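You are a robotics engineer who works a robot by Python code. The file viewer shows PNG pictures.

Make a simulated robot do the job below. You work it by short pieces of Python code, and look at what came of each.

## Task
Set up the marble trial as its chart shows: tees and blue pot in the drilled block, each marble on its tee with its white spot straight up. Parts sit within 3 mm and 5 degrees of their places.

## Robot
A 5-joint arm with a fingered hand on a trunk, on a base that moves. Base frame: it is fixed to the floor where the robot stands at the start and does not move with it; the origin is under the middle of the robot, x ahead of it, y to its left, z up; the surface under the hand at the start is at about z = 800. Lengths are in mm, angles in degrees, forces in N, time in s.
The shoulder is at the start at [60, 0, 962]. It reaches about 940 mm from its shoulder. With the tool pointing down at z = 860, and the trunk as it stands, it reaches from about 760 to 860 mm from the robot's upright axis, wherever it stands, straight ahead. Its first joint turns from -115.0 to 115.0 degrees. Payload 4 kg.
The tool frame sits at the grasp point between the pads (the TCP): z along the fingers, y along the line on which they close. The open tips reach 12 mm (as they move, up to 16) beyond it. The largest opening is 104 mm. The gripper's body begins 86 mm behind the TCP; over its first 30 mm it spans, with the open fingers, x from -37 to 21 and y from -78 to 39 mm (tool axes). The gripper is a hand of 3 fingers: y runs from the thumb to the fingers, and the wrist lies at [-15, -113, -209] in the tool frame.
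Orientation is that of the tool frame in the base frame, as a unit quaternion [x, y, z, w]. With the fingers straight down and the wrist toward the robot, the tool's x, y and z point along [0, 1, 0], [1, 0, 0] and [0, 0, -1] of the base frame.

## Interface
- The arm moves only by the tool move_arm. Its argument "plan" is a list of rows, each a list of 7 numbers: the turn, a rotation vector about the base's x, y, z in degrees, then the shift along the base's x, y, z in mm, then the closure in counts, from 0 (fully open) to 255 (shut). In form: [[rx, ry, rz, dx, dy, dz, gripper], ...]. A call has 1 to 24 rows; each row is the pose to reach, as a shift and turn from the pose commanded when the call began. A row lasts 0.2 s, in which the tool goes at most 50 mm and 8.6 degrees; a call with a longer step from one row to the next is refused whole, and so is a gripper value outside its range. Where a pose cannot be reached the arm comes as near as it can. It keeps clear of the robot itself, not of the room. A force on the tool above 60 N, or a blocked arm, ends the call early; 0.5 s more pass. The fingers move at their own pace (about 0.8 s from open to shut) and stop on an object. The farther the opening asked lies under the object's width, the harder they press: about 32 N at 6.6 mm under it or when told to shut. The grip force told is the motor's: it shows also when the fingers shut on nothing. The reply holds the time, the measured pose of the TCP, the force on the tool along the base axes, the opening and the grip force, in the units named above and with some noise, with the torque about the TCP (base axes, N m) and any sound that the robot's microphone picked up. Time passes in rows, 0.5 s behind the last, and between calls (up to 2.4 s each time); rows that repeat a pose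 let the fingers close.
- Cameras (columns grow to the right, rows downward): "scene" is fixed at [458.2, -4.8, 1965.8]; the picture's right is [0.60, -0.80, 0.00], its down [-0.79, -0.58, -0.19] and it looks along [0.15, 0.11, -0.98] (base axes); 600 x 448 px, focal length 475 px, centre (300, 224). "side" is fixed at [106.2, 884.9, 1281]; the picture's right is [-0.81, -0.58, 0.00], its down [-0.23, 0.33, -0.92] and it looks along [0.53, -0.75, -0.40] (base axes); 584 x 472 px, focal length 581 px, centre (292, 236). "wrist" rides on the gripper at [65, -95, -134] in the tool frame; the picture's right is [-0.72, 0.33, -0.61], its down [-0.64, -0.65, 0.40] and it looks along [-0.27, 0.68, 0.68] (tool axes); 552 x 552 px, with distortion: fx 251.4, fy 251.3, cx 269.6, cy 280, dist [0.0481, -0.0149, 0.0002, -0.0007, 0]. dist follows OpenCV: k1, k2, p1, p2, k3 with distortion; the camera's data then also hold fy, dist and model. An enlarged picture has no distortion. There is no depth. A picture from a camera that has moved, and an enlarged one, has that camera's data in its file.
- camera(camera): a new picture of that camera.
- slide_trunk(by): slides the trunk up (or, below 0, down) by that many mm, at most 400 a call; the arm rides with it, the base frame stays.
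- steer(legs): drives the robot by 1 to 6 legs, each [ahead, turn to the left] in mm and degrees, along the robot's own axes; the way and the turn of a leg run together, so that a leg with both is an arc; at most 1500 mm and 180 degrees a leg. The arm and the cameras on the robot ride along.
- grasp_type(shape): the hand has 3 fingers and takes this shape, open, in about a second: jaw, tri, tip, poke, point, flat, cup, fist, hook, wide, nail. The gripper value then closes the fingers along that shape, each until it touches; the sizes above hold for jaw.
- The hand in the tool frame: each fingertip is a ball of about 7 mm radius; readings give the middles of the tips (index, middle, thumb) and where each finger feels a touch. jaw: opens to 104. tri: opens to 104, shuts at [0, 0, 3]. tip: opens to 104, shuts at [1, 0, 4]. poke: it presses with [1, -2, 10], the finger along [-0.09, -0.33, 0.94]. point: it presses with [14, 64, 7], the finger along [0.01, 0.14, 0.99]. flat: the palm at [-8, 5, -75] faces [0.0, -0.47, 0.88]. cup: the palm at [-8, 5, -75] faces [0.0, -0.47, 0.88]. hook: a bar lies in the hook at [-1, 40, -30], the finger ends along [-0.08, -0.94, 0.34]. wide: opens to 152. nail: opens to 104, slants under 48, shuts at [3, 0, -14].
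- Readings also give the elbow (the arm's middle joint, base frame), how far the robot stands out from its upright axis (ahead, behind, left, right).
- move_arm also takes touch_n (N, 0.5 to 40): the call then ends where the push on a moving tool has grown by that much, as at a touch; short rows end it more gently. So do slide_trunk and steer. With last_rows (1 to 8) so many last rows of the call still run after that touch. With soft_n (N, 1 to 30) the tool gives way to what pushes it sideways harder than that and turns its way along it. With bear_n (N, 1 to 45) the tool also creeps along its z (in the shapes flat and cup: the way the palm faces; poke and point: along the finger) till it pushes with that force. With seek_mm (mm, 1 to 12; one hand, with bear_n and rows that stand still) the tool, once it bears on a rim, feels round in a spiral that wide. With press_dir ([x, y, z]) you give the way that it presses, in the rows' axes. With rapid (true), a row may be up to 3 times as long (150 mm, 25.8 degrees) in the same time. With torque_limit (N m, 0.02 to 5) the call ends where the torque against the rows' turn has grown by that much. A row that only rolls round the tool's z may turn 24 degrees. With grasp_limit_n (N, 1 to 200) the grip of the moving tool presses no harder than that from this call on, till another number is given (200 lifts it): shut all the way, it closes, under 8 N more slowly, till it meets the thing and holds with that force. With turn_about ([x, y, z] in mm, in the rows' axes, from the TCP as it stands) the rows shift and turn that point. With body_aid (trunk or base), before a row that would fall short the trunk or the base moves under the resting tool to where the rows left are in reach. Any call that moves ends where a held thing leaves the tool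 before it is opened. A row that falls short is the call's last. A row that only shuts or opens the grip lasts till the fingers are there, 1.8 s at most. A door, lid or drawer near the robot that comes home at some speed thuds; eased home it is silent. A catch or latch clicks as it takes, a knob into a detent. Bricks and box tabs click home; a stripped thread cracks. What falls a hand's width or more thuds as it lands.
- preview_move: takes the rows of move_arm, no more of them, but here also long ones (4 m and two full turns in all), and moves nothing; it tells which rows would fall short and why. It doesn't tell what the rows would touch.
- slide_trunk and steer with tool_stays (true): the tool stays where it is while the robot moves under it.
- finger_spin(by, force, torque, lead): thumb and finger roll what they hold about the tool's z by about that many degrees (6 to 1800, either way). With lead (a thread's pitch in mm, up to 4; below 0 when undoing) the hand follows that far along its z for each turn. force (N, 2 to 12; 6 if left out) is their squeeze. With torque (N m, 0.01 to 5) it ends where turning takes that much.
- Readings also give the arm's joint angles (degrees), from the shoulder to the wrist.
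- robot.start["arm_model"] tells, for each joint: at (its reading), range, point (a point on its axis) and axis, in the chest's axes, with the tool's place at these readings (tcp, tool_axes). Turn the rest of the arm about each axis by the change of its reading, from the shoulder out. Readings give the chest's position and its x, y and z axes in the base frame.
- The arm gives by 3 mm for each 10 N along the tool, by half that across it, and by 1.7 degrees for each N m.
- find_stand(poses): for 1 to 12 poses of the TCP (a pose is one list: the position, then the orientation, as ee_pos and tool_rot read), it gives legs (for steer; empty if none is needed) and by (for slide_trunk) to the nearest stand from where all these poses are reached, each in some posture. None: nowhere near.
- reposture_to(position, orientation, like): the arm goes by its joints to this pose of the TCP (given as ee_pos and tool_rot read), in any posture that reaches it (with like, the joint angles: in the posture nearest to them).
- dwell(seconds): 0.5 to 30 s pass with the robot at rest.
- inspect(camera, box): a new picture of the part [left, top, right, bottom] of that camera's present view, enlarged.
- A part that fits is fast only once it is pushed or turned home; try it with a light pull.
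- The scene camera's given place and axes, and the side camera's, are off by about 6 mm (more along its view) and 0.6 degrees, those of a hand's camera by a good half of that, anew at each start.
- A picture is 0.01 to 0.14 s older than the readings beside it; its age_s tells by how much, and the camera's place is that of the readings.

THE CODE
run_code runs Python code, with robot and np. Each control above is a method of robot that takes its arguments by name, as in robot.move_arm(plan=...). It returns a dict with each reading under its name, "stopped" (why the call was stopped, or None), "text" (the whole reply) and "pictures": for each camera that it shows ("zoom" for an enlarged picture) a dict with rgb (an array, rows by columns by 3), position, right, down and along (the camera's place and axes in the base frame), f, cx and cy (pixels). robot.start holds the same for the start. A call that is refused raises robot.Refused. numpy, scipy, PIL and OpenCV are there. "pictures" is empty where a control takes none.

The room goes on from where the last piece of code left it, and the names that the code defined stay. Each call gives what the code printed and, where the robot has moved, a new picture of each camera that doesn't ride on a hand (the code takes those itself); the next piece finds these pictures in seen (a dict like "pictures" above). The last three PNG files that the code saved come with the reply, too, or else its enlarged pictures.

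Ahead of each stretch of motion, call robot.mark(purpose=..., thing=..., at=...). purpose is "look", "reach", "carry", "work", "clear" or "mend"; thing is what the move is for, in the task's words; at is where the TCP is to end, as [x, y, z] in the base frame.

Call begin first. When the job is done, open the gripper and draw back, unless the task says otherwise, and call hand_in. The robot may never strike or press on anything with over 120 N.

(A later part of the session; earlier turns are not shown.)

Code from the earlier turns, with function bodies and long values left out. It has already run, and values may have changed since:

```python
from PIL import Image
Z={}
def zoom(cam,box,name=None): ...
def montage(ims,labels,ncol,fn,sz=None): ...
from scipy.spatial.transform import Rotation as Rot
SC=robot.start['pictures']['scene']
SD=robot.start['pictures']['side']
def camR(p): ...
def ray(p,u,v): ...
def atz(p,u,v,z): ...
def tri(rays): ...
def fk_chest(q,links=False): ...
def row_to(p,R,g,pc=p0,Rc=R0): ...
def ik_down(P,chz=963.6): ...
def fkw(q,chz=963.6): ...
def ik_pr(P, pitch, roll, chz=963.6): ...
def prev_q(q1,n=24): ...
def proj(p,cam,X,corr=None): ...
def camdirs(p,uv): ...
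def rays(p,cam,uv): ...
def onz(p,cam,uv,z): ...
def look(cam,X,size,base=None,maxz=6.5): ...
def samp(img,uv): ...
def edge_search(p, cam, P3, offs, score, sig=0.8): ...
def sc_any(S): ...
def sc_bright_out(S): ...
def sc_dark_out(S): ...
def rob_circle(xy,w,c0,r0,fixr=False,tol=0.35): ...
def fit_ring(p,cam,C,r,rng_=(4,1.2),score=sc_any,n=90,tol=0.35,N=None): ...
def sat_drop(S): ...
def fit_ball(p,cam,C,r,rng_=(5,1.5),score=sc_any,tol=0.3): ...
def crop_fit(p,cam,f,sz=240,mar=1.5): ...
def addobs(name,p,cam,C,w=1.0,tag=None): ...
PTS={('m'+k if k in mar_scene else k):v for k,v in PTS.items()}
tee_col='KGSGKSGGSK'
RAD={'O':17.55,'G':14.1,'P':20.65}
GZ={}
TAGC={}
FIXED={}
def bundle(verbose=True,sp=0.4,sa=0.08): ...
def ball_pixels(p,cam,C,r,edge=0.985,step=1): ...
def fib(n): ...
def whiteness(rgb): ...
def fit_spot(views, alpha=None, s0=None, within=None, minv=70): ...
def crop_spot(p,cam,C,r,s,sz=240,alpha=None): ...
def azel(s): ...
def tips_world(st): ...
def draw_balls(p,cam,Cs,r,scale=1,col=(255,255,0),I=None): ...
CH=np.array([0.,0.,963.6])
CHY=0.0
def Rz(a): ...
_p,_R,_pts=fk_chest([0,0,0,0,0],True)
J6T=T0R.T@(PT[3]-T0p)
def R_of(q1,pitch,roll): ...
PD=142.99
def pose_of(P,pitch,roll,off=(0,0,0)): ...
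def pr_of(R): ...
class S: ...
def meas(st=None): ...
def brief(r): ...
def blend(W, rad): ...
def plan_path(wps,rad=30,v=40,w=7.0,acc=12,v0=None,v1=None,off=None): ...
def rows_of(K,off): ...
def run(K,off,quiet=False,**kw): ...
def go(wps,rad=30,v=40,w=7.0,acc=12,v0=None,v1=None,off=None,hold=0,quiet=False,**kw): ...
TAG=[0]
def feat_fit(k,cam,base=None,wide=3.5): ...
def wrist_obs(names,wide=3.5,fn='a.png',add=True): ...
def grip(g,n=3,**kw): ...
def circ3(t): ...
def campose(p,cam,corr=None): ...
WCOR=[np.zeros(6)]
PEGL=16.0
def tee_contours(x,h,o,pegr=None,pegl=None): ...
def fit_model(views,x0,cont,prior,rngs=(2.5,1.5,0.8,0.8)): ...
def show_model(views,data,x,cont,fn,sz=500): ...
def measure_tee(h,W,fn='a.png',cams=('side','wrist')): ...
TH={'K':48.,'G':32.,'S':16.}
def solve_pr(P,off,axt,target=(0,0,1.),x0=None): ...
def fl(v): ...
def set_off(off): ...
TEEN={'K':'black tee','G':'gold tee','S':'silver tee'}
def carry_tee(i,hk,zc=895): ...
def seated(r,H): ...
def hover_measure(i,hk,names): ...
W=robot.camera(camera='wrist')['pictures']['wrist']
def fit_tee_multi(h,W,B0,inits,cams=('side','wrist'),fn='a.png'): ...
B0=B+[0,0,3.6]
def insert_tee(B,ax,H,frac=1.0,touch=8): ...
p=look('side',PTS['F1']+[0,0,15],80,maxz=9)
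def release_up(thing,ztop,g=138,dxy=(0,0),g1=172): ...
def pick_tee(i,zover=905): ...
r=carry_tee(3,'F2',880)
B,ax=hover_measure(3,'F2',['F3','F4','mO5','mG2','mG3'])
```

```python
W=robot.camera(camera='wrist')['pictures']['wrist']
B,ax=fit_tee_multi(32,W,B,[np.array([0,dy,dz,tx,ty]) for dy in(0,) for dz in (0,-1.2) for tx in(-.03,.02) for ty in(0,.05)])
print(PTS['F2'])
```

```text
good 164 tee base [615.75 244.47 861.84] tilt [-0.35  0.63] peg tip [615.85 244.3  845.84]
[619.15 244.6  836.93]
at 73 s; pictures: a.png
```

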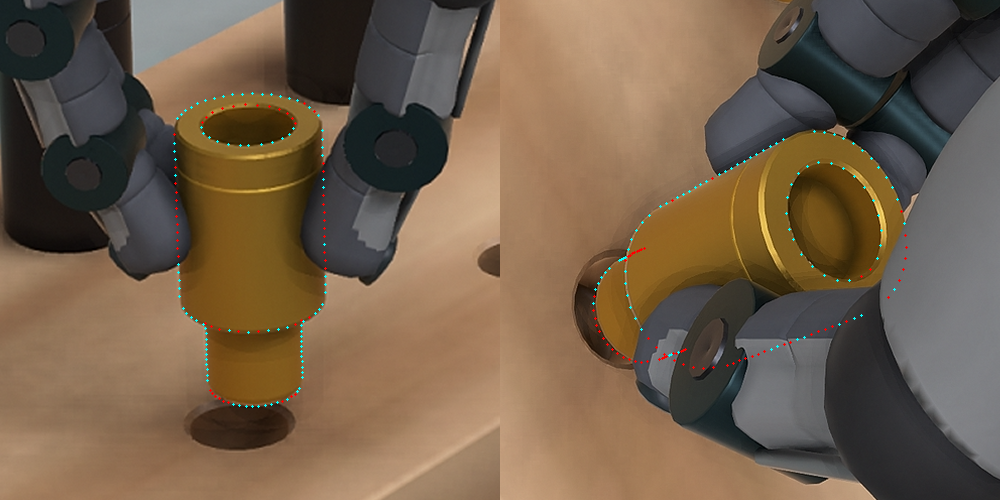

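```python
r=insert_tee(B,ax,PTS['F2'])
assert S.depth>14.3
release_up('gold tee',892)
r=pick_tee(5,888)
r=carry_tee(5,'F3',878)
B,ax=hover_measure(5,'F3',['F4','F5','mO5','mG2'])
```

```text
stopped None | time_s 74.5 | ee_pos [622.0, 247.1, 857.5] | wrist_force [1.0, 1.8, 1.2] | opening 16.2 | grasp_force 13.9 | fingertips [[5.9, 13.2, 4.9], [-10.7, 13.7, 3.2], [0.0, -18.1, 3.0]] | joint angles [-22.3, 27.6, 0.0, 98.7, 0.0, 16.7, 1.3]
    ['touch: [[2.8, 9.8, 4.5], [-8.0, 9.1, 4.1], [-1.1, -13.5, 2.5]]', "joints allow a turn about the tool's z of: [0.0, 0.0]"]
   err [1.26 0.45 0.39] [ 0.06 -0.11  0.03] rows 6 chest [-0.4, -0.4, 963.7]
   peg tip depth 16.3 pitch,roll 143.1 1.2
stopped None | time_s 80.4 | ee_pos [503.0, 98.4, 835.1] | wrist_force [1.0, 0.4, 0.4] | opening 16.1 | grasp_force 13.4 | fingertips [[6.0, 14.0, 3.8], [-11.2, 14.3, 4.3], [1.5, -17.2, 3.0]] | joint angles [-10.6, 8.1, 0.0, 132.1, 0.0, 2.8, 0.1]
    ['mean force: [0.22, -0.01, 0.07]', 'touch: [[4.5, 9.5, 4.3], [-9.4, 9.4, 5.2], [0.5, -12.4, 3.2]]', "joints allow a turn about the tool's z of: [0.0, 0.0]"]
   err [-0.78 -0.15 -0.11] [-0.    0.01 -0.07] rows 12 chest [-0.3, -0.4, 963.6]
   tee base in tool [-1.59  0.8  15.89]
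stopped None | time_s 82.7 | ee_pos [615.2, 168.5, 875.6] | wrist_force [0.1, -0.5, -0.3] | opening 14.3 | grasp_force 16.1 | fingertips [[6.3, 13.4, 4.1], [-13.1, 13.2, 3.6], [1.4, -16.4, 2.9]] | joint angles [-15.4, 21.1, 0.0, 105.1, 0.0, 16.6, 0.3]
    ['touch: [[3.5, 9.5, 3.6], [-9.0, 10.2, 4.7], [1.1, -10.5, 3.2]]', "joints allow a turn about the tool's z of: [0.0, 0.0]"]
   err [ 0.43  0.46 -4.28] [ 0.27 -0.2  -0.25] rows 9 chest [-0.3, -0.4, 963.6]
F4 [-0.31  0.12  0.  ] 8.36 84 True ; F5 [-0.3  -0.03  0.  ] 8.33 88 True ; mO5 [-0.08  0.21 -0.02] 17.68 85 True ; mG2 [-1.37 -0.24 -1.93] 13.76 35 False ; 
scene [-0.05  0.18 -0.01  1.84 -2.46 -2.31] rms 0.05
side [-0.1  -0.06 -0.23 -1.35  2.46 -2.39] rms 0.06
wrist [ 0.15  0.05 -0.09  0.84 -0.51 -5.2 ] rms 0.06
{'blk': 836.9, 'tab': 800.1, 'tK': 867.3, 'tG': 851.2, 'tS': 835.2} sd F3 [1.85 1.65 0.2 ]
big []
tag [-0.   -0.01  0.01  0.11  0.    0.27]
tee base [614.4  166.62 860.86] vs expected [-2.04 -0.62  1.15] tilt [-0.06 -4.82] peg tip [614.42 167.96 844.91]
hole [616.   166.64 836.99]
at 83 s; pictures: scene, side, b.png, a.png
```

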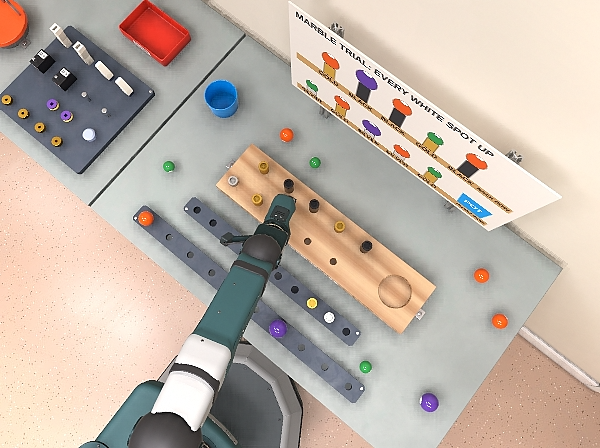

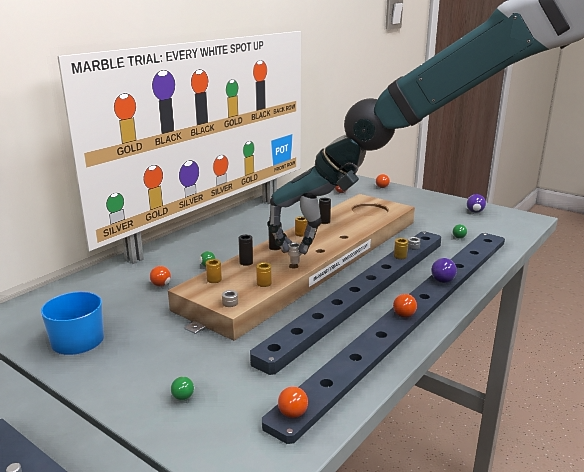

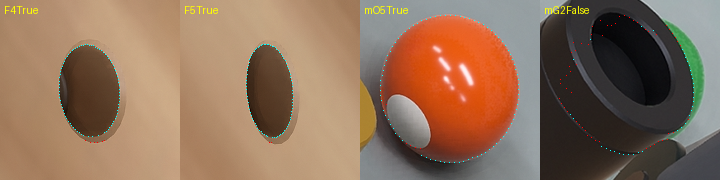

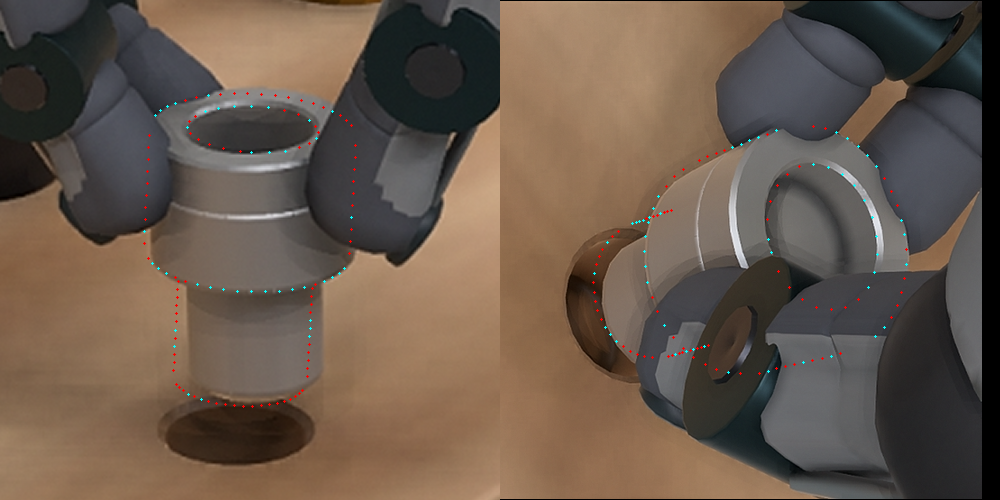

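```python
W=robot.camera(camera='wrist')['pictures']['wrist']
B,ax=fit_tee_multi(16,W,B,[np.array([dx,dy,0.3,tx,ty]) for dx,dy in((0,0),(-1.2,-.5),(-.5,-1.2)) for tx in(-.0,.05) for ty in(-.04,.02)])
print(PTS['F3'])
```

```text
good 134 tee base [613.83 165.87 861.21] tilt [ 0.79 -0.44] peg tip [613.61 166.   845.22]
[616.   166.64 836.99]
at 83 s; pictures: a.png
```

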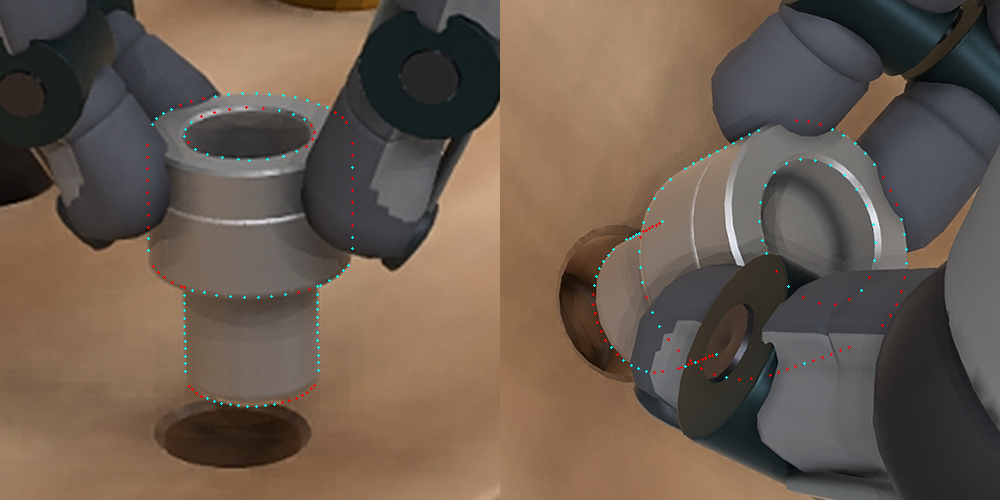

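```python
def insert_tee(B,ax,H,frac=1.0,touch=8):
    tip=B-PEGL*ax; pm,Rm=meas(); om=Rm.T@(tip-pm); e=pm-S.p; ez=e[2]; e[2]=0; H=H+0.25*e
    S.off=S.R.T@(tip-S.p); axt=S.R.T@ax
    pi,ro=solve_pr(H,S.off,axt); pi=S.pitch+(pi-S.pitch)*frac; ro=S.roll+(ro-S.roll)*frac
    top=H[2]+0.7
    K,off=plan_path([(H[0],H[1],top+3.5,pi,ro),(H[0],H[1],top-PEGL-1.5+0.6*min(ez,0),pi,ro)],rad=[(4,2)],v=5,w=3,acc=5,v0=4,v1=3)
    r=run(K,off,touch_n=touch)
    pm,Rm=meas(); S.depth=top-(pm+Rm@om)[2]; print('   peg tip depth',round(S.depth,1),'pitch,roll',round(pi,1),round(ro,1))
    return r
def hover_measure(i,hk,names):
    WCOR[0]=np.zeros(6)
    W=wrist_obs(names,fn=None,wide=3); bundle(sp=0.8,sa=0.15); WCOR[0]=TAGC.get(TAG[0],np.zeros(6)); print('tag',WCOR[0])
    pm,Rm=meas(); B0=pm+Rm@S.off
    B,ax=fit_tee_multi(TH[tee_col[i]],W,B0,[np.array([dx,dy,0,tx,ty]) for dx,dy in((0,0),(-2.,-1),(-.5,-2),(1,1)) for tx,ty in((0,0),(.02,.03))]); print('hole',PTS[hk]); return B,ax
r=insert_tee(B,ax,PTS['F3'])
assert S.depth>14.3
release_up('silver tee',888)
r=pick_tee(8,888)
r=carry_tee(8,'F4',885)
B,ax=hover_measure(8,'F4',['F5','mO5','mG2','mG1','mO4','mO3'])
```

```text
stopped None | time_s 84.4 | ee_pos [616.5, 169.2, 853.2] | wrist_force [0.5, 1.1, 3.8] | opening 14.8 | grasp_force 18.1 | fingertips [[6.3, 11.6, 3.9], [-13.1, 13.2, 3.6], [1.4, -16.4, 2.9]] | joint angles [-15.5, 23.3, 0.0, 106.6, 0.0, 12.2, -0.9]
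    ['touch: [[4.5, 9.0, 5.1], [-9.4, 10.3, 5.3], [1.5, -11.2, 3.2]]', "joints allow a turn about the tool's z of: [0.0, 0.0]"]
   err [-0.26  0.12  0.92] [ 0.17 -0.3  -0.03] rows 6 chest [-0.6, -0.4, 963.7]
   peg tip depth 14.9 pitch,roll 142.3 -1.0
stopped None | time_s 91.3 | ee_pos [500.9, -55.3, 834.0] | wrist_force [2.2, -0.3, 1.5] | opening 14.2 | grasp_force 16.9 | fingertips [[5.9, 11.2, 4.0], [-10.9, 12.4, 4.5], [-0.2, -17.6, 3.3]] | joint angles [9.2, 6.6, 0.0, 134.3, 0.0, 2.1, 0.3]
    ['mean force: [0.92, -0.18, 0.19]', 'touch: [[3.5, 7.8, 3.8], [-7.8, 8.7, 5.2], [-0.2, -12.8, 4.0]]', "joints allow a turn about the tool's z of: [0.0, 0.0]"]
   err [ 2.97  1.94 -1.2 ] [ 0.24 -0.09 -0.09] rows 13 chest [-0.2, -0.5, 963.7]
   tee base in tool [-4.07 -2.62 14.78]
stopped None | time_s 94.0 | ee_pos [613.5, 92.3, 876.4] | wrist_force [0.0, 0.2, 0.1] | opening 14.4 | grasp_force 12.7 | fingertips [[7.4, 11.3, 4.0], [-11.1, 11.5, 3.9], [1.0, -17.9, 3.3]] | joint angles [-7.9, 18.4, 0.0, 109.3, 0.0, 15.2, 0.1]
    ['touch: [[3.7, 6.8, 4.8], [-7.6, 9.2, 4.8], [0.3, -13.1, 4.0]]', "joints allow a turn about the tool's z of: [0.0, 0.0]"]
   err [-1.35 -0.77 -2.27] [ 0.02 -0.31 -0.12] rows 11 chest [-0.3, -0.4, 963.6]
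F5 [0.54 0.81 0.  ] 8.29 86 True ; mO5 [ 0.46 -0.99 -0.06] 17.61 84 True ; mG2 [ 0.08 -0.55 -0.02] 14.29 89 True ; mO4 [ 0.26  1.   -1.84] 18.14 30 False ; mO3 [ 0.02  0.44 -1.17] 17.64 60 True ; 
scene [-0.05  0.18 -0.01  1.65 -2.37 -1.89] rms 0.05
side [-0.1  -0.06 -0.23 -1.21  2.52 -2.1 ] rms 0.06
wrist [ 0.14  0.04 -0.08  0.71 -0.37 -5.39] rms 0.07
{'blk': 836.9, 'tab': 800.1, 'tK': 867.3, 'tG': 851.2, 'tS': 835.2} sd F3 [1.84 1.64 0.2 ]
big []
tag [-0.03  0.01  0.09  0.01  0.24 -1.33]
good 135 tee base [610.66  89.14 862.81] tilt [-3.82 -2.29] peg tip [611.73  89.78 846.86]
hole [612.68  88.71 836.89]
at 94 s; pictures: scene, side, a.png
```

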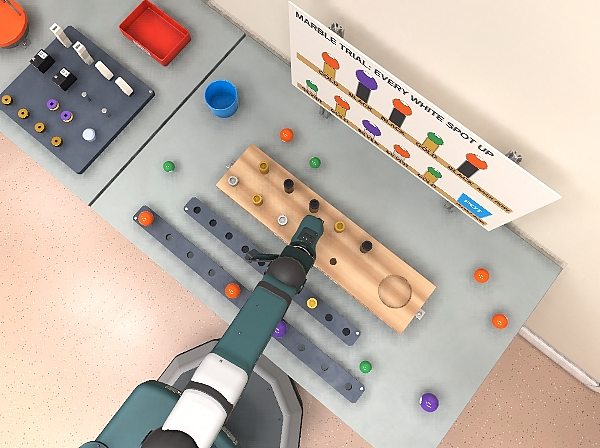

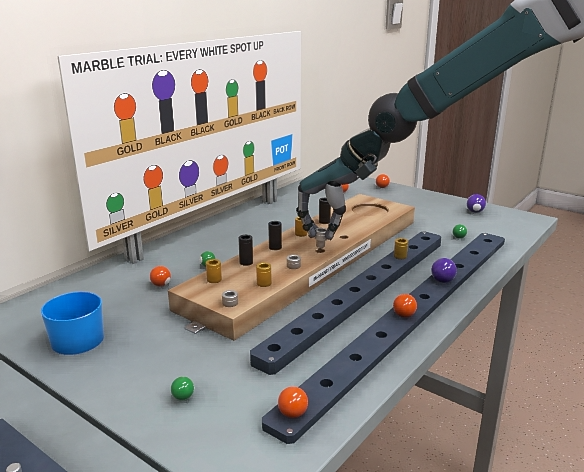

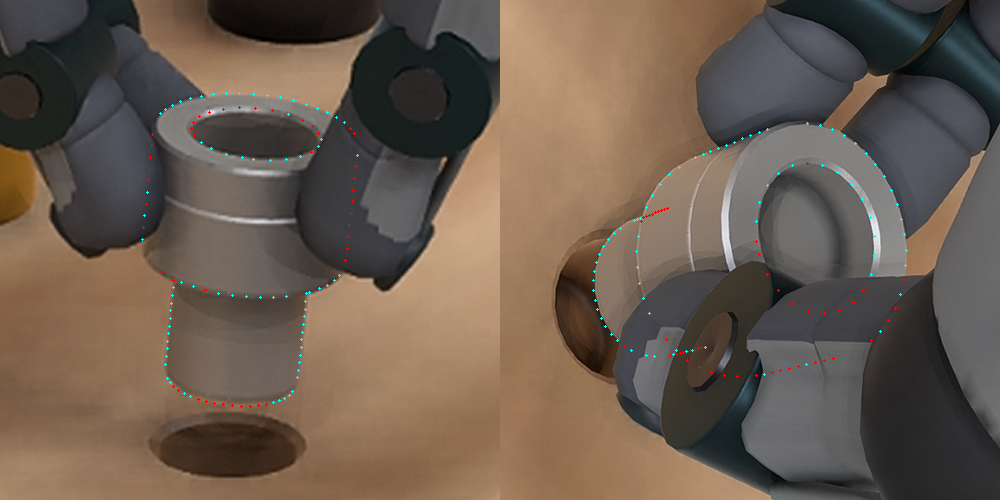

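```python
r=insert_tee(B,ax,PTS['F4'])
assert S.depth>13.5
release_up('silver tee',888)
r=pick_tee(7,888)
r=carry_tee(7,'F5',878)
B,ax=hover_measure(7,'F5',['mG2','mG1','mO4','mO3','mP2'])
```

```text
stopped None | time_s 95.9 | ee_pos [618.0, 92.4, 851.0] | wrist_force [-1.3, 0.7, 3.2] | opening 14.0 | grasp_force 18.3 | fingertips [[6.2, 9.7, 3.6], [-11.1, 11.5, 3.9], [1.3, -19.6, 3.6]] | joint angles [-8.2, 22.7, 0.0, 106.0, 0.0, 18.0, -3.3]
    ['touch: [[3.8, 7.2, 4.3], [-8.5, 8.1, 4.3], [-0.7, -13.6, 4.7]]', "joints allow a turn about the tool's z of: [0.0, 0.0]"]
   err [ 0.66 -0.92  0.89] [ 0.03 -0.33  0.11] rows 7 chest [-0.8, -0.5, 963.7]
   peg tip depth 15.8 pitch,roll 147.0 -3.2
stopped None | time_s 102.5 | ee_pos [498.0, -4.8, 839.2] | wrist_force [0.2, 0.1, 0.9] | opening 17.3 | grasp_force 12.3 | fingertips [[6.0, 16.1, 4.1], [-11.6, 14.7, 4.1], [0.8, -16.2, 3.1]] | joint angles [2.6, 5.2, 0.0, 135.0, 0.0, 2.4, 0.0]
    ['mean force: [0.54, 0.05, 0.3]', 'touch: [[3.5, 11.1, 3.7], [-8.9, 11.5, 4.5], [-0.4, -11.3, 2.3]]', "joints allow a turn about the tool's z of: [0.0, 0.0]"]
   err [-1.73  0.45 -2.02] [-0.09 -0.23  0.06] rows 11 chest [-0.3, -0.4, 963.6]
   tee base in tool [-1.94  1.66 19.99]
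stopped None | time_s 104.6 | ee_pos [607.5, 12.7, 882.5] | wrist_force [0.1, 0.4, -0.6] | opening 16.6 | grasp_force 12.5 | fingertips [[5.6, 14.3, 3.2], [-11.8, 14.3, 3.9], [-0.3, -16.0, 3.2]] | joint angles [0.3, 15.8, 0.0, 111.8, 0.0, 15.1, 0.1]
    ['touch: [[3.5, 10.9, 3.4], [-9.9, 11.7, 5.0], [-0.5, -10.8, 2.5]]', "joints allow a turn about the tool's z of: [0.0, 0.0]"]
   err [-0.36 -0.03 -1.37] [ 0.16 -0.31 -0.08] rows 8 chest [-0.4, -0.4, 963.6]
mG2 [ 0.82 -1.01  0.55] 14.43 89 True ; mO4 [-3.47 -2.69  0.07] 15.49 34 False ; mO3 [-1.82 -0.64 -0.52] 17.57 25 False ; 
scene [-0.05  0.18  0.    1.61 -2.28 -1.75] rms 0.05
side [-0.1  -0.05 -0.22 -0.98  2.55 -2.02] rms 0.06
wrist [ 0.13  0.05 -0.06  0.61 -0.29 -5.46] rms 0.06
{'blk': 836.9, 'tab': 800.1, 'tK': 867.2, 'tG': 851.2, 'tS': 835.2} sd F3 [1.84 1.64 0.2 ]
big []
tag [-0.01  0.1   0.05 -0.47  0.04 -0.16]
good 175 tee base [607.11   9.71 863.15] tilt [-0.3  -1.82] peg tip [607.19  10.21 847.16]
hole [609.43  10.8  836.88]
at 105 s; pictures: scene, side, a.png
```

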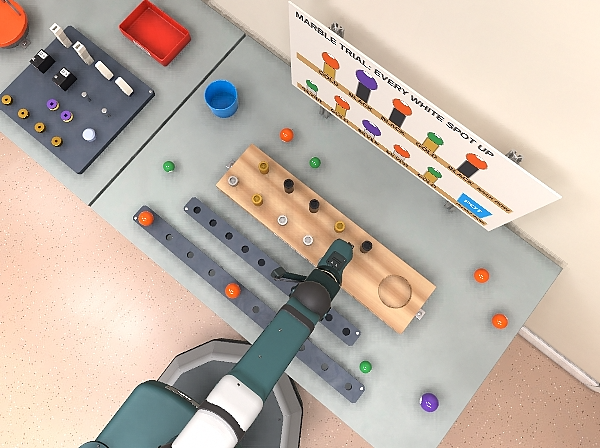

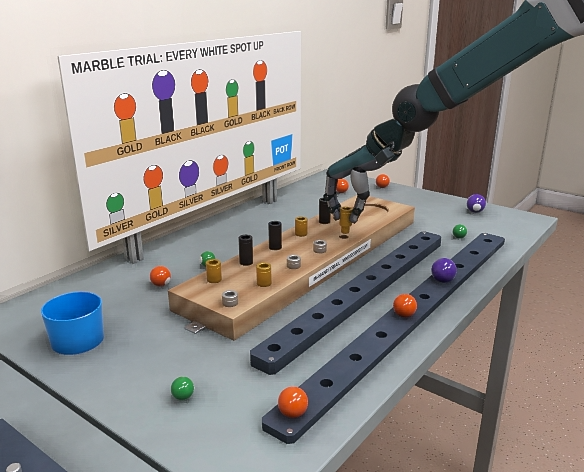

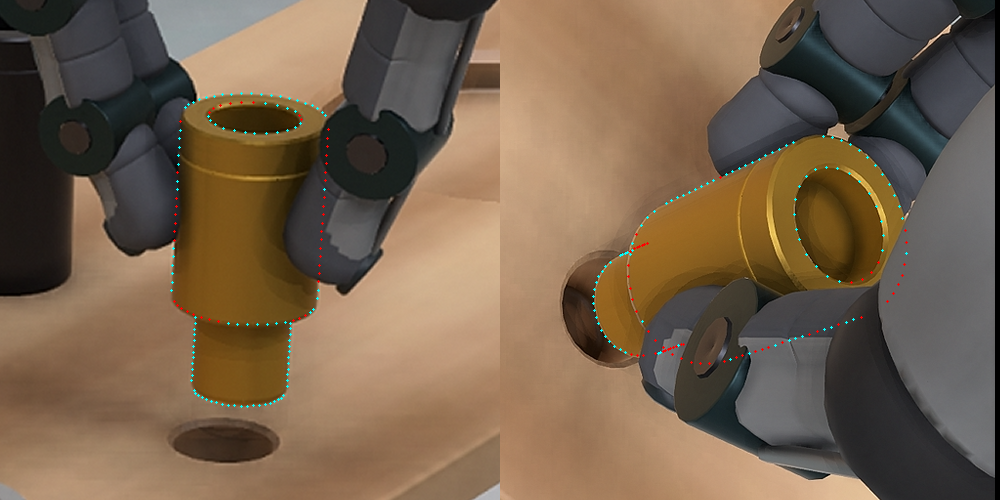

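```python
r=insert_tee(B,ax,PTS['F5'])
assert S.depth>14
release_up('gold tee',915,g=110)
brief(S.st)
WCOR[0]=np.zeros(6)
pS=look('side',S.p+[-70,0,110],380); pC=look('scene',S.p+[-70,0,110],380)
W=robot.camera(camera='wrist')['pictures']['wrist']
Image.fromarray(pS['rgb']).resize((1168,944),Image.LANCZOS).save('a.png')
Image.fromarray(pC['rgb']).resize((1200,896),Image.LANCZOS).save('b.png')
Image.fromarray(W['rgb']).resize((1104,1104),Image.LANCZOS).save('c.png')
HS=dict(pS=pS,pC=pC,W=W,st=S.st)
```

```text
stopped None | time_s 106.3 | ee_pos [610.0, 15.0, 856.3] | wrist_force [0.5, -2.0, 2.7] | opening 16.6 | grasp_force 17.9 | fingertips [[5.6, 14.3, 3.2], [-11.8, 14.3, 3.9], [-1.2, -16.5, 3.1]] | joint angles [-0.1, 18.8, 0.0, 112.3, 0.0, 11.8, -2.8]
    ['touch: [[2.5, 11.2, 2.5], [-9.9, 11.8, 3.4], [-1.6, -11.0, 2.3]]', "joints allow a turn about the tool's z of: [0.0, 0.0]"]
   err [-0.02  0.49  0.43] [ 0.21 -0.4  -0.13] rows 6 chest [-0.5, -0.6, 963.7]
   peg tip depth 16.5 pitch,roll 143.2 -3.0
stopped None | time_s 108.6 | ee_pos [609.3, 14.2, 913.6] | wrist_force [-0.2, 0.1, -0.1] | opening 56.8 | grasp_force 0.0 | fingertips [[6.1, 35.7, 4.3], [-10.7, 35.8, 3.3], [0.3, -37.2, 3.2]] | joint angles [0.1, 13.7, 0.0, 108.9, 0.0, 20.3, 0.1]
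    ["joints allow a turn about the tool's z of: [0.0, 0.0]"]
at 109 s; pictures: scene, side, a.png, b.png, c.png
```

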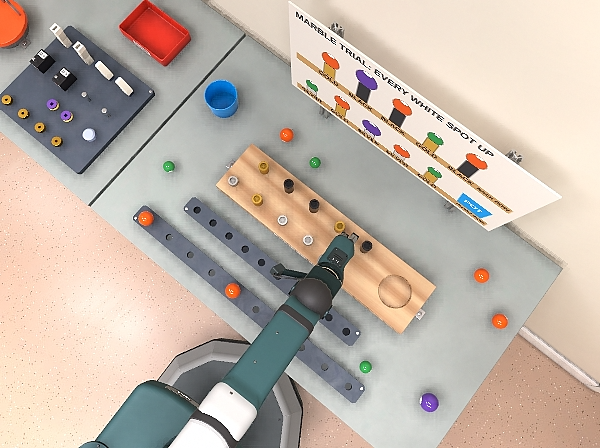

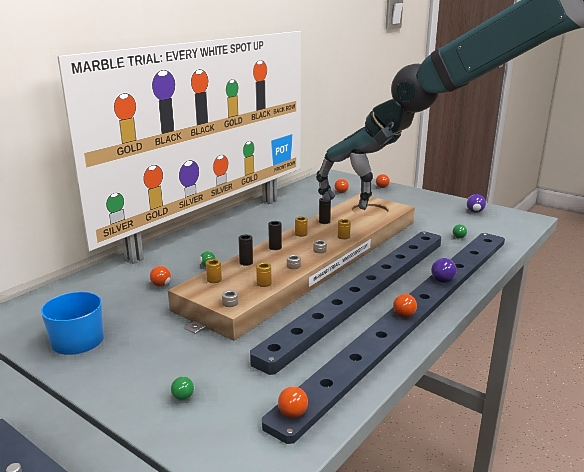

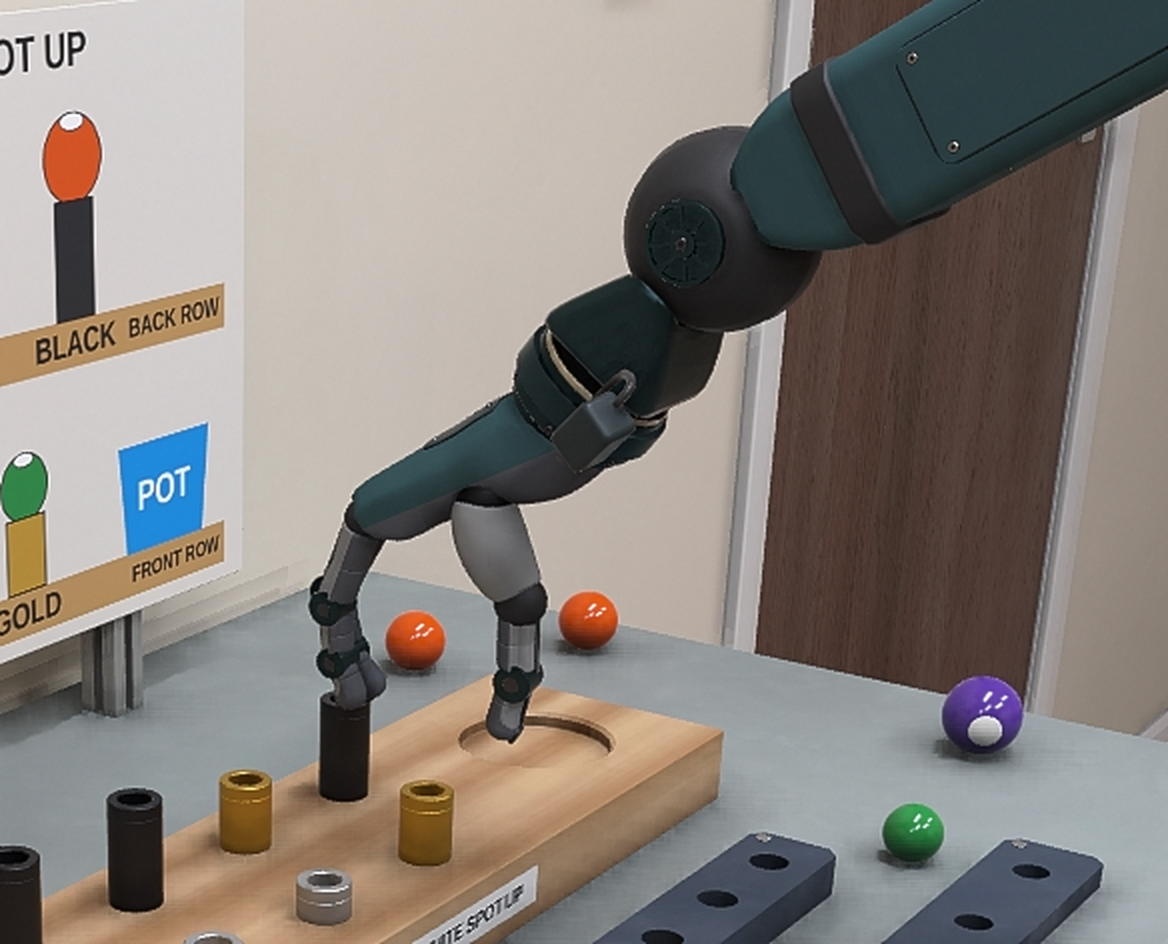

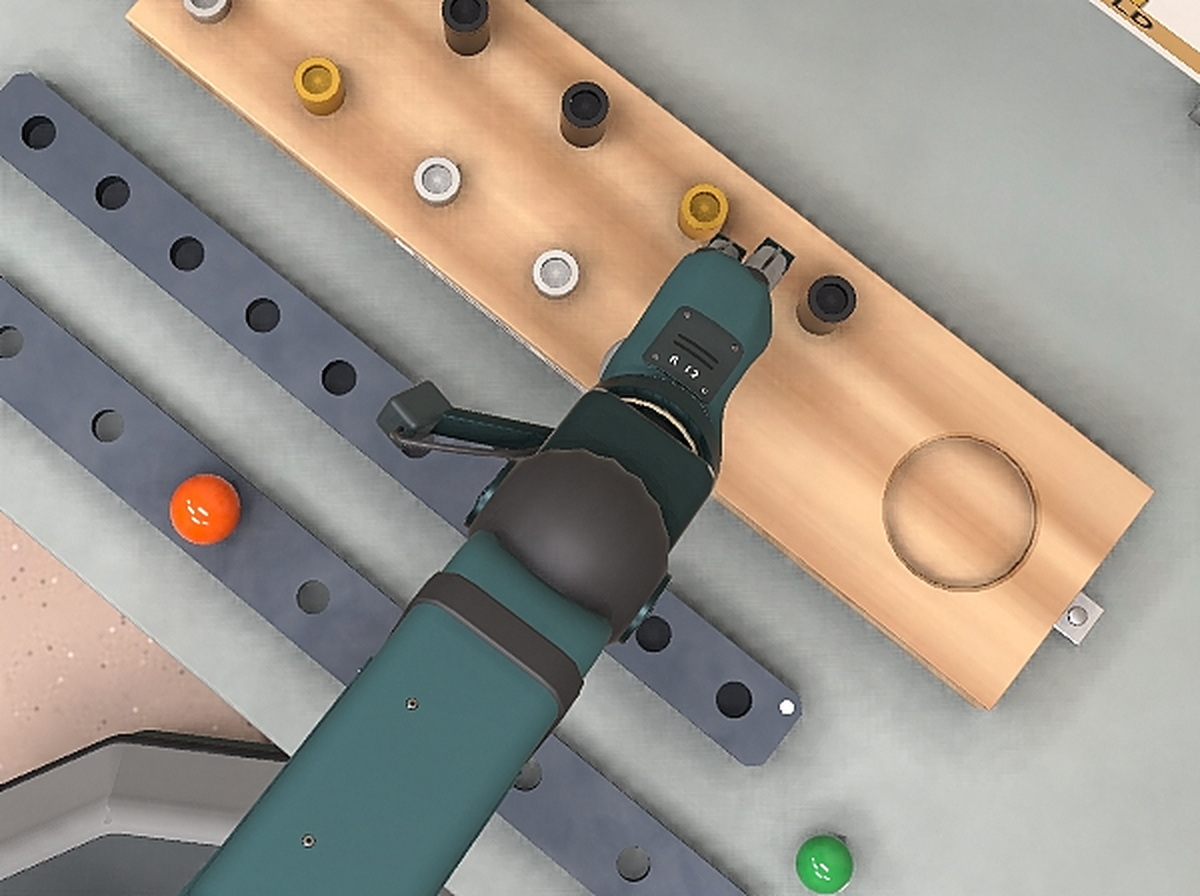

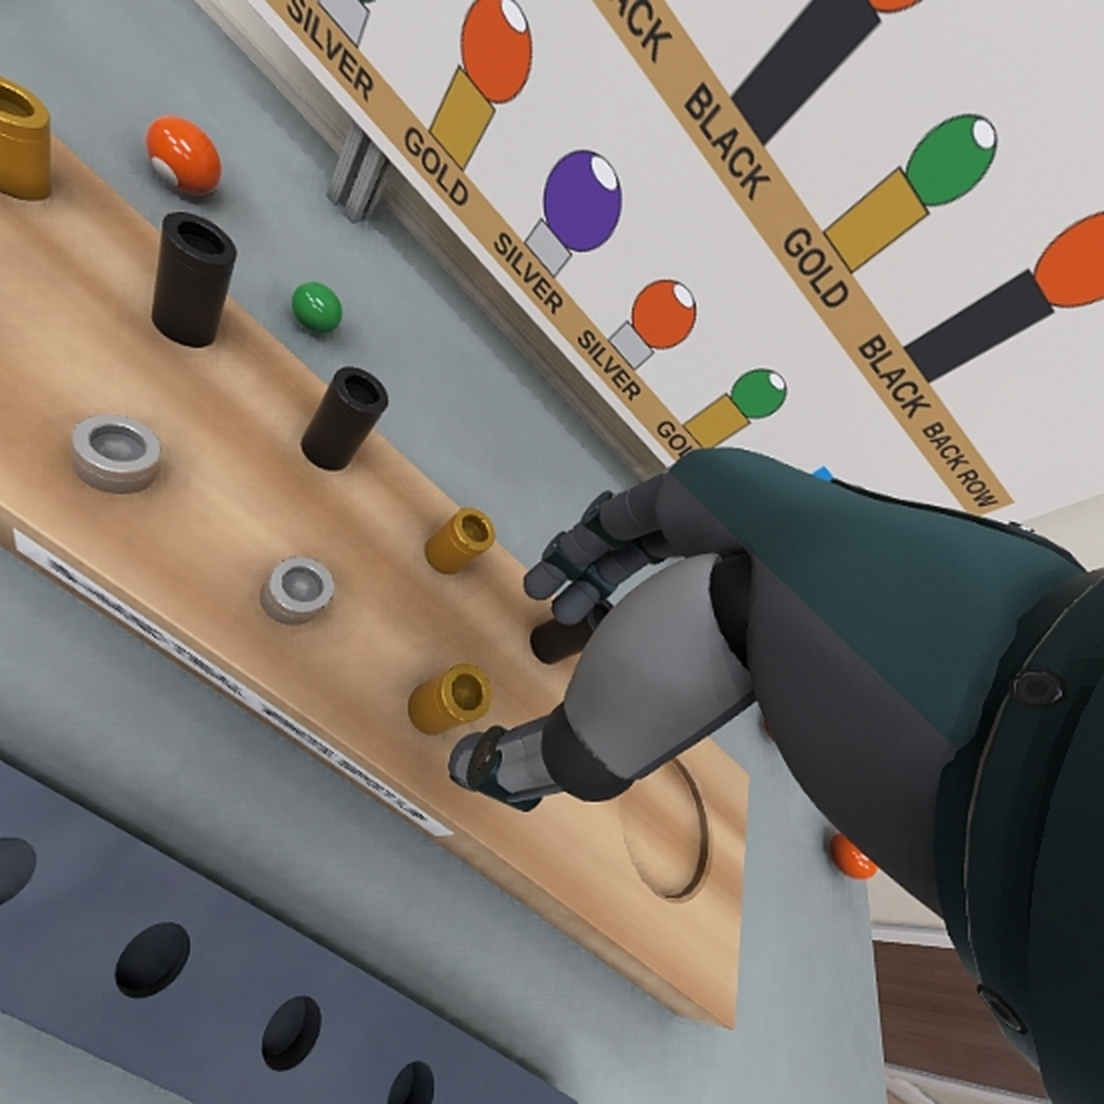

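```python
HCOL=dict(B1='G',B2='K',B3='K',B4='G',B5='K',F1='S',F2='G',F3='S',F4='S',F5='G')
MCOL=dict(B1='O',B2='P',B3='O',B4='G',B5='O',F1='G',F2='O',F3='P',F4='O',F5='G')
BZ=GZ['blk']+0.7
TOP={k:np.array([PTS[k][0],PTS[k][1],BZ+TH[c]]) for k,c in HCOL.items()}
def tri2(a):
    return tri([(lambda o,d:(o,d[0]))(*rays(p,cam,uv)) for p,cam,uv in a])
for k in HCOL:
    p=look('side',TOP[k],45); f=fit_ring(p,'side',TOP[k],7.4,(2,1.2),sc_any,tol=0.3)
    o,_=campose(p,'side'); d=f['C']-o; t=((TOP[k]-o)[:2]@d[:2])/(d[:2]@d[:2]); X=o+t*d
    print(k,(X-TOP[k]).round(1),f['n'],end=' ; ')
print()
for n,a,b in (('chart TL',(289,1),(58,56)),('chart TR',(562,197),(301.5,31)),('chart BL',(292,82),(89.5,250)),('chart BR',(487,230.5),(300,180.5))):
    print(n,tri2([(SC,'scene',a),(SD,'side',b)]))
for n,uv in (('table FL',(90,205)),('table F',(360,436)),('table BR',(567,264)),('table R',(480,380)),('table BL',(245,35))): print(n,onz(SC,'scene',uv,800)[0])
print('table FR',onz(SD,'side',(557,216),800)[0])
for n,(z_,uv) in dict(BL=('s_blkL',(233,61)),FL=('s_blkL',(71,247)),BR=('s_blkR',(520,210)),FR=('s_blkR',(362,420))).items(): print('blk',n,onz(Z[z_],'scene',uv,BZ)[0])
print('teerack',onz(Z['s_rackL'],'scene',[(308,52),(259,110)],819.2),onz(Z['s_rackR'],'scene',[(410,147),(362,211)],819.2))
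print('marrack',onz(Z['s_rackL'],'scene',[(88,86),(31,153)],812),onz(Z['s_rackR'],'scene',[(429,392)],812))
print('rack holes',onz(Z['s_rackL'],'scene',[(197,234),(292,313),(389,394)],812),onz(Z['s_rackM'],'scene',[(206,289)],812),onz(Z['s_rackR'],'scene',[(141,213),(245,299),(350,387)],812))
print({k:v for k,v in PTS.items() if k[0]=='m' or k in('pot','rec')})
# hand spheres in tool frame
pm,Rm=meas(HS['st'])
def onx(uv,x):
    o,d=rays(HS['pS'],'side',np.array(uv)/2.);o=Rm.T@(o-pm);d=Rm.T@d[0];X=o+d*(x-o[0])/d[0];return X,np.linalg.norm(X-o)/HS['pS']['f']/2
for n,uv,x,rp in (('idx dip',(330,662),14,15),('idx pip',(322,607),14,16),('idx mcp',(365,520),8,22),('th ip',(511,686),8,19),('th mcp',(520,605),0,26),('th mid',(496,555),0,40),('th base',(482,500),0,28),('palm',(440,475),5,42),('palm2',(540,450),-5,52),('flange',(590,395),-15,85),('box',(640,350),-15,80),('ball',(725,228),-15,102),('cam',(590,432),68,42)):
    X,s=onx(uv,x);print(n,X,round(rp*s,1))
```

```text
B1 [ 0.   0.  -0.5] 83 ; B2 [ 0.2  0.2 -0. ] 79 ; B3 [-0.1 -0.1 -0. ] 67 ; B4 [-0.3 -0.2 -0.2] 59 ; B5 [-1.5 -0.9 -1. ] 37 ; F1 [ 0.2  0.2 -0.5] 82 ; F2 [-0.3 -0.2 -0.3] 88 ; F3 [-0.1 -0.1 -0.2] 85 ; F4 [ 0.3  0.2 -0.2] 82 ; F5 [ 0.   0.  -0.4] 63 ; 
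chart TL (array([ 909.34,  356.73, 1180.14]), [np.float64(0.0237614679191546), np.float64(0.023761467919090215)])
chart TR (array([ 884.74, -243.34, 1180.  ]), [np.float64(1.644550397934339), np.float64(1.6445503979344385)])
chart BL (array([909.56, 357.36, 863.23]), [np.float64(2.2650515223689194), np.float64(2.265051522368969)])
chart BR (array([ 892.12, -246.77,  827.97]), [np.float64(3.227623632886969), np.float64(3.2276236328870658)])
table FL [364.01 588.97 800.  ]
table F [ 323.91 -274.33  800.  ]
table BR [ 951.92 -453.99  800.  ]
table R [ 593.18 -429.48  800.  ]
table BL [971.88 565.23 800.  ]
table FR [ 322.39 -435.7   800.  ]
blk BL [728.43 348.01 837.64]
blk FL [589.98 353.7  837.64]
blk BR [ 705.33 -219.41  837.64]
blk FR [ 566.39 -213.43  837.64]
teerack [[536.16 385.33 819.2 ]
 [494.25 386.28 819.2 ]] [[ 514.75 -141.29  819.2 ]
 [ 473.04 -139.96  819.2 ]]
marrack [[448.14 474.25 812.  ]
 [400.01 474.99 812.  ]] [[ 419.63 -221.49  812.  ]]
rack holes [[419.83 371.78 812.  ]
 [417.04 302.04 812.  ]
 [414.09 231.75 812.  ]] [[408.81  92.19 812.  ]] [[ 402.85  -47.94  812.  ]
 [ 400.26 -117.59  812.  ]
 [ 397.21 -187.17  812.  ]]
{'mO1': array([422.75, 441.56, 827.31]), 'mO2': array([411.41, 161.86, 827.31]), 'mP1': array([405.72,  22.12, 830.95]), 'mG1': array([ 457.04, -194.23,  814.23]), 'mP2': array([ 480.03, -354.87,  820.82]), 'mO3': array([ 732.03, -388.7 ,  817.61]), 'mO4': array([ 797.5 , -296.28,  817.66]), 'mG2': array([788.76, 195.44, 814.29]), 'mO5': array([804.16, 296.82, 817.66]), 'mG3': array([559.93, 487.01, 814.15]), 'pot': array([779.67, 485.06, 855.62]), 'rec': array([ 638.99, -147.52,  835.94])}
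idx dip [ 14.    41.37 -12.59] 6.6
idx pip [ 14.    46.05 -36.92] 7.0
idx mcp [  8.    28.89 -77.33] 9.5
th ip [  8.   -45.2  -17.49] 8.1
th mcp [  0.   -43.23 -50.62] 11.0
th mid [  0.   -30.78 -70.13] 16.9
th base [  0.   -22.98 -92.48] 11.8
palm [   5.     -5.36 -101.5 ] 17.8
palm2 [  -5.    -46.08 -115.95] 21.7
flange [ -15.    -62.11 -138.83] 35.4
box [ -15.    -82.79 -159.54] 32.9
ball [ -15.   -114.64 -209.93] 41.0
cam [  68.   -104.55 -146.19] 15.9
at 109 s; pictures: 324_zoom.png, 325_zoom.png, 326_zoom.png
```

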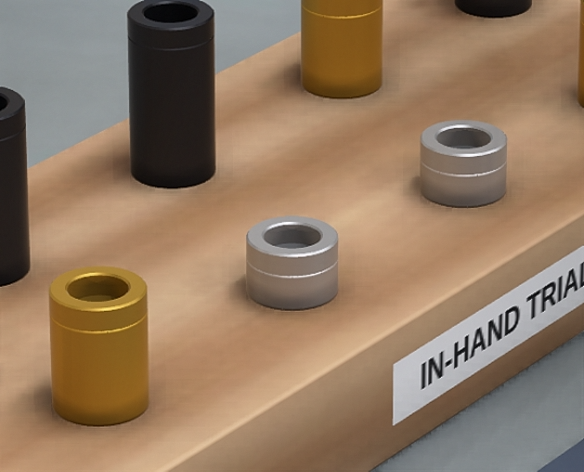

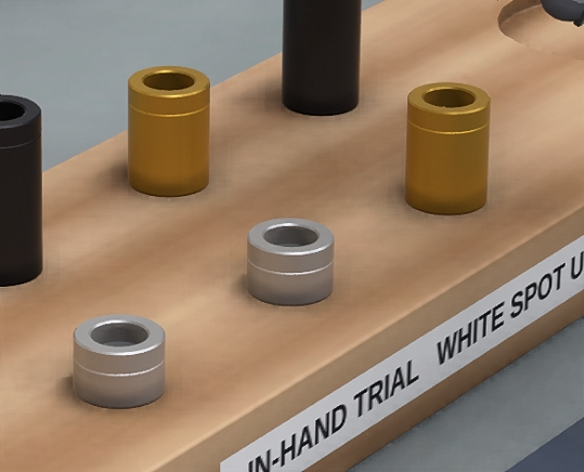

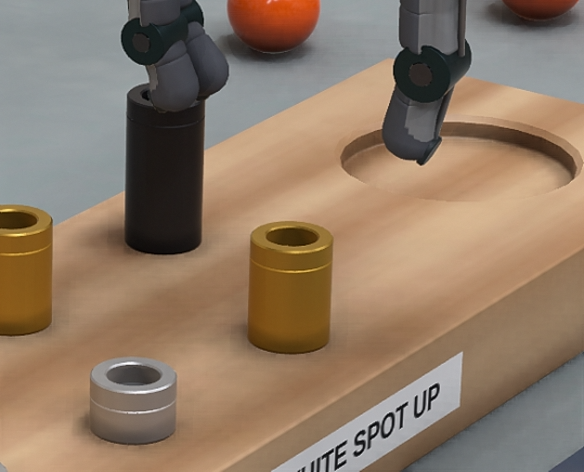

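```python
A_T=-2.31
def sd_box(P,c,h,ang=A_T):
    Q=np.abs((P-c)@Rz(ang))-h
    return np.linalg.norm(np.maximum(Q,0),axis=-1)+np.minimum(Q.max(-1),0)
def sd_cyl(P,c,r,z0,z1):
    a=np.linalg.norm(P[...,:2]-c[:2],axis=-1)-r; b=np.abs(P[...,2]-(z0+z1)/2)-(z1-z0)/2
    return np.hypot(np.maximum(a,0),np.maximum(b,0))+np.minimum(np.maximum(a,b),0)
BOXES={'table':((652,500,700),(312,925,100)),'block':((647.5,67.2,818.8),(70,284,18.8)),'trk':((504.5,122.6,809.6),(21.5,264,9.6)),'mrk':((410,127,806),(24.5,349,6)),
       'chart':((903,57,1020),(7,301,162)),'postL':((920,262,990),(14,14,190)),'postR':((903,-150,990),(14,14,190)),'wall':((1065,0,1000),(100,2000,1000))}
MAR={k[1:]:v.copy() for k,v in PTS.items() if k[0]=='m'}
POT=[PTS['pot'][:2].copy(),800.,856.]
CUPR=7.6
def seat(k,r): return TOP[k]+[0,0,np.sqrt(r*r-CUPR**2)-0.4]
def scene_sd(P,mar,skip=(),detail=False):
    d={n:sd_box(P,np.array(c,float),np.array(h,float)) for n,(c,h) in BOXES.items()}
    for k in TOP: d[k]=sd_cyl(P,TOP[k],12,830,TOP[k][2])
    d['pot']=sd_cyl(P,POT[0],41.5,POT[1],POT[2])
    for k,c in mar.items():
        if k not in skip: d['m'+k]=np.linalg.norm(P-c,axis=-1)-RAD[k[0]]-3   # 3 mm more for things that roll
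    if detail: return d
    return np.min(list(d.values()),axis=0)
def hand_model(a):
    e=a-36
    L=[((6,a,4),7.5,2.5),((-11,a,4),7.5,2.5),((0,-a,3),8,2.5),
       ((8,a+6,-12.5),8.5,3),((-13,a+6,-12.5),8.5,3),((0,-a-9,-17.5),10,3),((0,-a-5,-7),8.5,2.5),
       ((9,46+e*.5,-37),9.5,5),((-16,46+e*.5,-37),9.5,5),((9,44+e*.7,-25),8,5),((-15,44+e*.7,-25),8,5),((8,38+e*.25,-57),9,6),((-17,38+e*.25,-57),9,6),
       ((8,29,-77),12,6),((-17,29,-77),12,6),((0,-44-e*.6,-34),9,5),((0,-43-e*.3,-50.6),12,6),((0,-31,-70),18,6),((0,-23,-92),14,6),
       ((3,-5,-101),19,7),((-20,-5,-101),19,7),((2,15,-87),16,7),((-18,15,-87),16,7),((-10,-40,-118),32,7),
       ((-15,-62,-139),40,7),((-15,-85,-168),45,7),((-15,-113.5,-209),45,8),((68,-104,-145),22,7),((42,-88,-140),14,7),((55,-110,-165),14,7)]
    return np.array([l[0] for l in L],float),np.array([l[1] for l in L],float),np.array([l[2] for l in L],float)
MC=np.array([-2.0,0.5,3.5])
L1=np.linalg.norm(_pts[2]-_pts[1]);L2=np.linalg.norm(_pts[3]-_pts[2])
A1=np.degrees(np.arctan2((_pts[2]-_pts[1])[0],(_pts[2]-_pts[1])[2]));A2=np.degrees(np.arctan2((_pts[3]-_pts[2])[0],(_pts[3]-_pts[2])[2]))
R00=R_of(0,0,0)
def Rb_vec(pi,ro):
    return (Rot.from_euler('y',np.reshape(pi,(-1,1)),degrees=True)*Rot.from_euler('z',np.reshape(ro,(-1,1)),degrees=True)).as_matrix()@R00
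print(np.abs(Rb_vec([130.],[50.])[0]-R_of(0,130,50)).max())
def arm_vec(P,pi,ro,off=MC,ch=None,chy=None):
    ch=CH if ch is None else np.array(ch,float); chy=CHY if chy is None else chy
    pi=np.atleast_1d(pi).astype(float);ro=np.atleast_1d(ro).astype(float)
    Rb=Rb_vec(pi,ro); v=Rb@(off-J6T); sh=ch+Rz(chy)@[60,0,0]; d=np.atleast_2d(P)-sh; rho=np.linalg.norm(d[:,:2],axis=1)
    yaw=np.arctan2(d[:,1],d[:,0])-np.arcsin(v[:,1]/rho)
    R=Rot.from_euler('z',yaw[:,None]).as_matrix()@Rb; p=np.atleast_2d(P)-R@off
    wx=np.sqrt(rho**2-v[:,1]**2)-v[:,0]; wz=d[:,2]-v[:,2]; D=np.hypot(wx,wz)
    c=np.clip((D*D-L1*L1-L2*L2)/(2*L1*L2),-1,1); el=np.arccos(c)
    t1=np.arctan2(wx,wz)-np.arctan2(L2*np.sin(el),L1+L2*np.cos(el))
    q2=np.degrees(t1)-A1;q4=np.degrees(el)-A2+A1;q6=pi-q2-q4;q1=chy-np.degrees(yaw)
    jm=np.min([112-np.abs(q1),q2+18,147-q4,113-np.abs(q6),171-np.abs(ro),(L1+L2-12-D)/2],axis=0)
    E=sh+np.c_[np.cos(yaw)*np.sin(t1),np.sin(yaw)*np.sin(t1),np.cos(t1)]*L1
    return p,R,np.c_[q1,q2,q4,q6,ro],jm,E
print(arm_vec(S.p,S.pitch,S.roll,np.zeros(3))[2],S.st['joint angles'])
def clear_vec(P,pi,ro,avals,mar,skip=(),ch=None,chy=None,detail=False,off=MC):
    p,R,q,jm,E=arm_vec(P,pi,ro,off,ch,chy); m=np.minimum(jm-1,30); info=[('joint',jm)]
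    for j,a in enumerate(avals):
        C,r,req=hand_model(a)
        if j>0: C,r,req=C[:7],r[:7],req[:7]
        X=p[:,None,:]+np.einsum('nij,kj->nki',R,C)
        if j==0:
            Wp=p+R@J6T; X=np.concatenate([X]+[(Wp+(E-Wp)*t)[:,None,:] for t in(.2,.4,.6,.8,1)],1); r=np.r_[r,[48]*4,58];req=np.r_[req,[10]*5]
        if detail:
            d=scene_sd(X,mar,skip,True)
            for n in d:
                v=d[n][0]-r-req
                if v.min()<4: info.append((n,int(v.argmin()),round(float(v.min()+req[v.argmin()]),1)))
        m=np.minimum(m,(scene_sd(X,mar,skip)-r-req).min(1))
    return (m,R,q,info) if detail else (m,R,q)
def pr_from_up(u):
    # u: (n,3) up vector in tool frame -> pitch, roll (branch pitch<180) ; other branch: 360-pitch, roll+180
    w=np.atleast_2d(u)@R00.T; pi=np.degrees(np.arccos(np.clip(w[:,2],-1,1))); ro=np.degrees(np.arctan2(w[:,1],-w[:,0])); return pi,ro
def wrap(a): return (a+180)%360-180
Rt=Rb_vec([130.],[50.])[0];print(pr_from_up(Rt[2]))
```

```text
5.570110197461453e-05
[[  0.07  13.89 108.76  20.34   0.  ]] [0.1, 13.7, 0.0, 108.9, 0.0, 20.3, 0.1]
(array([130.]), array([50.]))
at 109 s; pictures: none, as the robot has not moved
```

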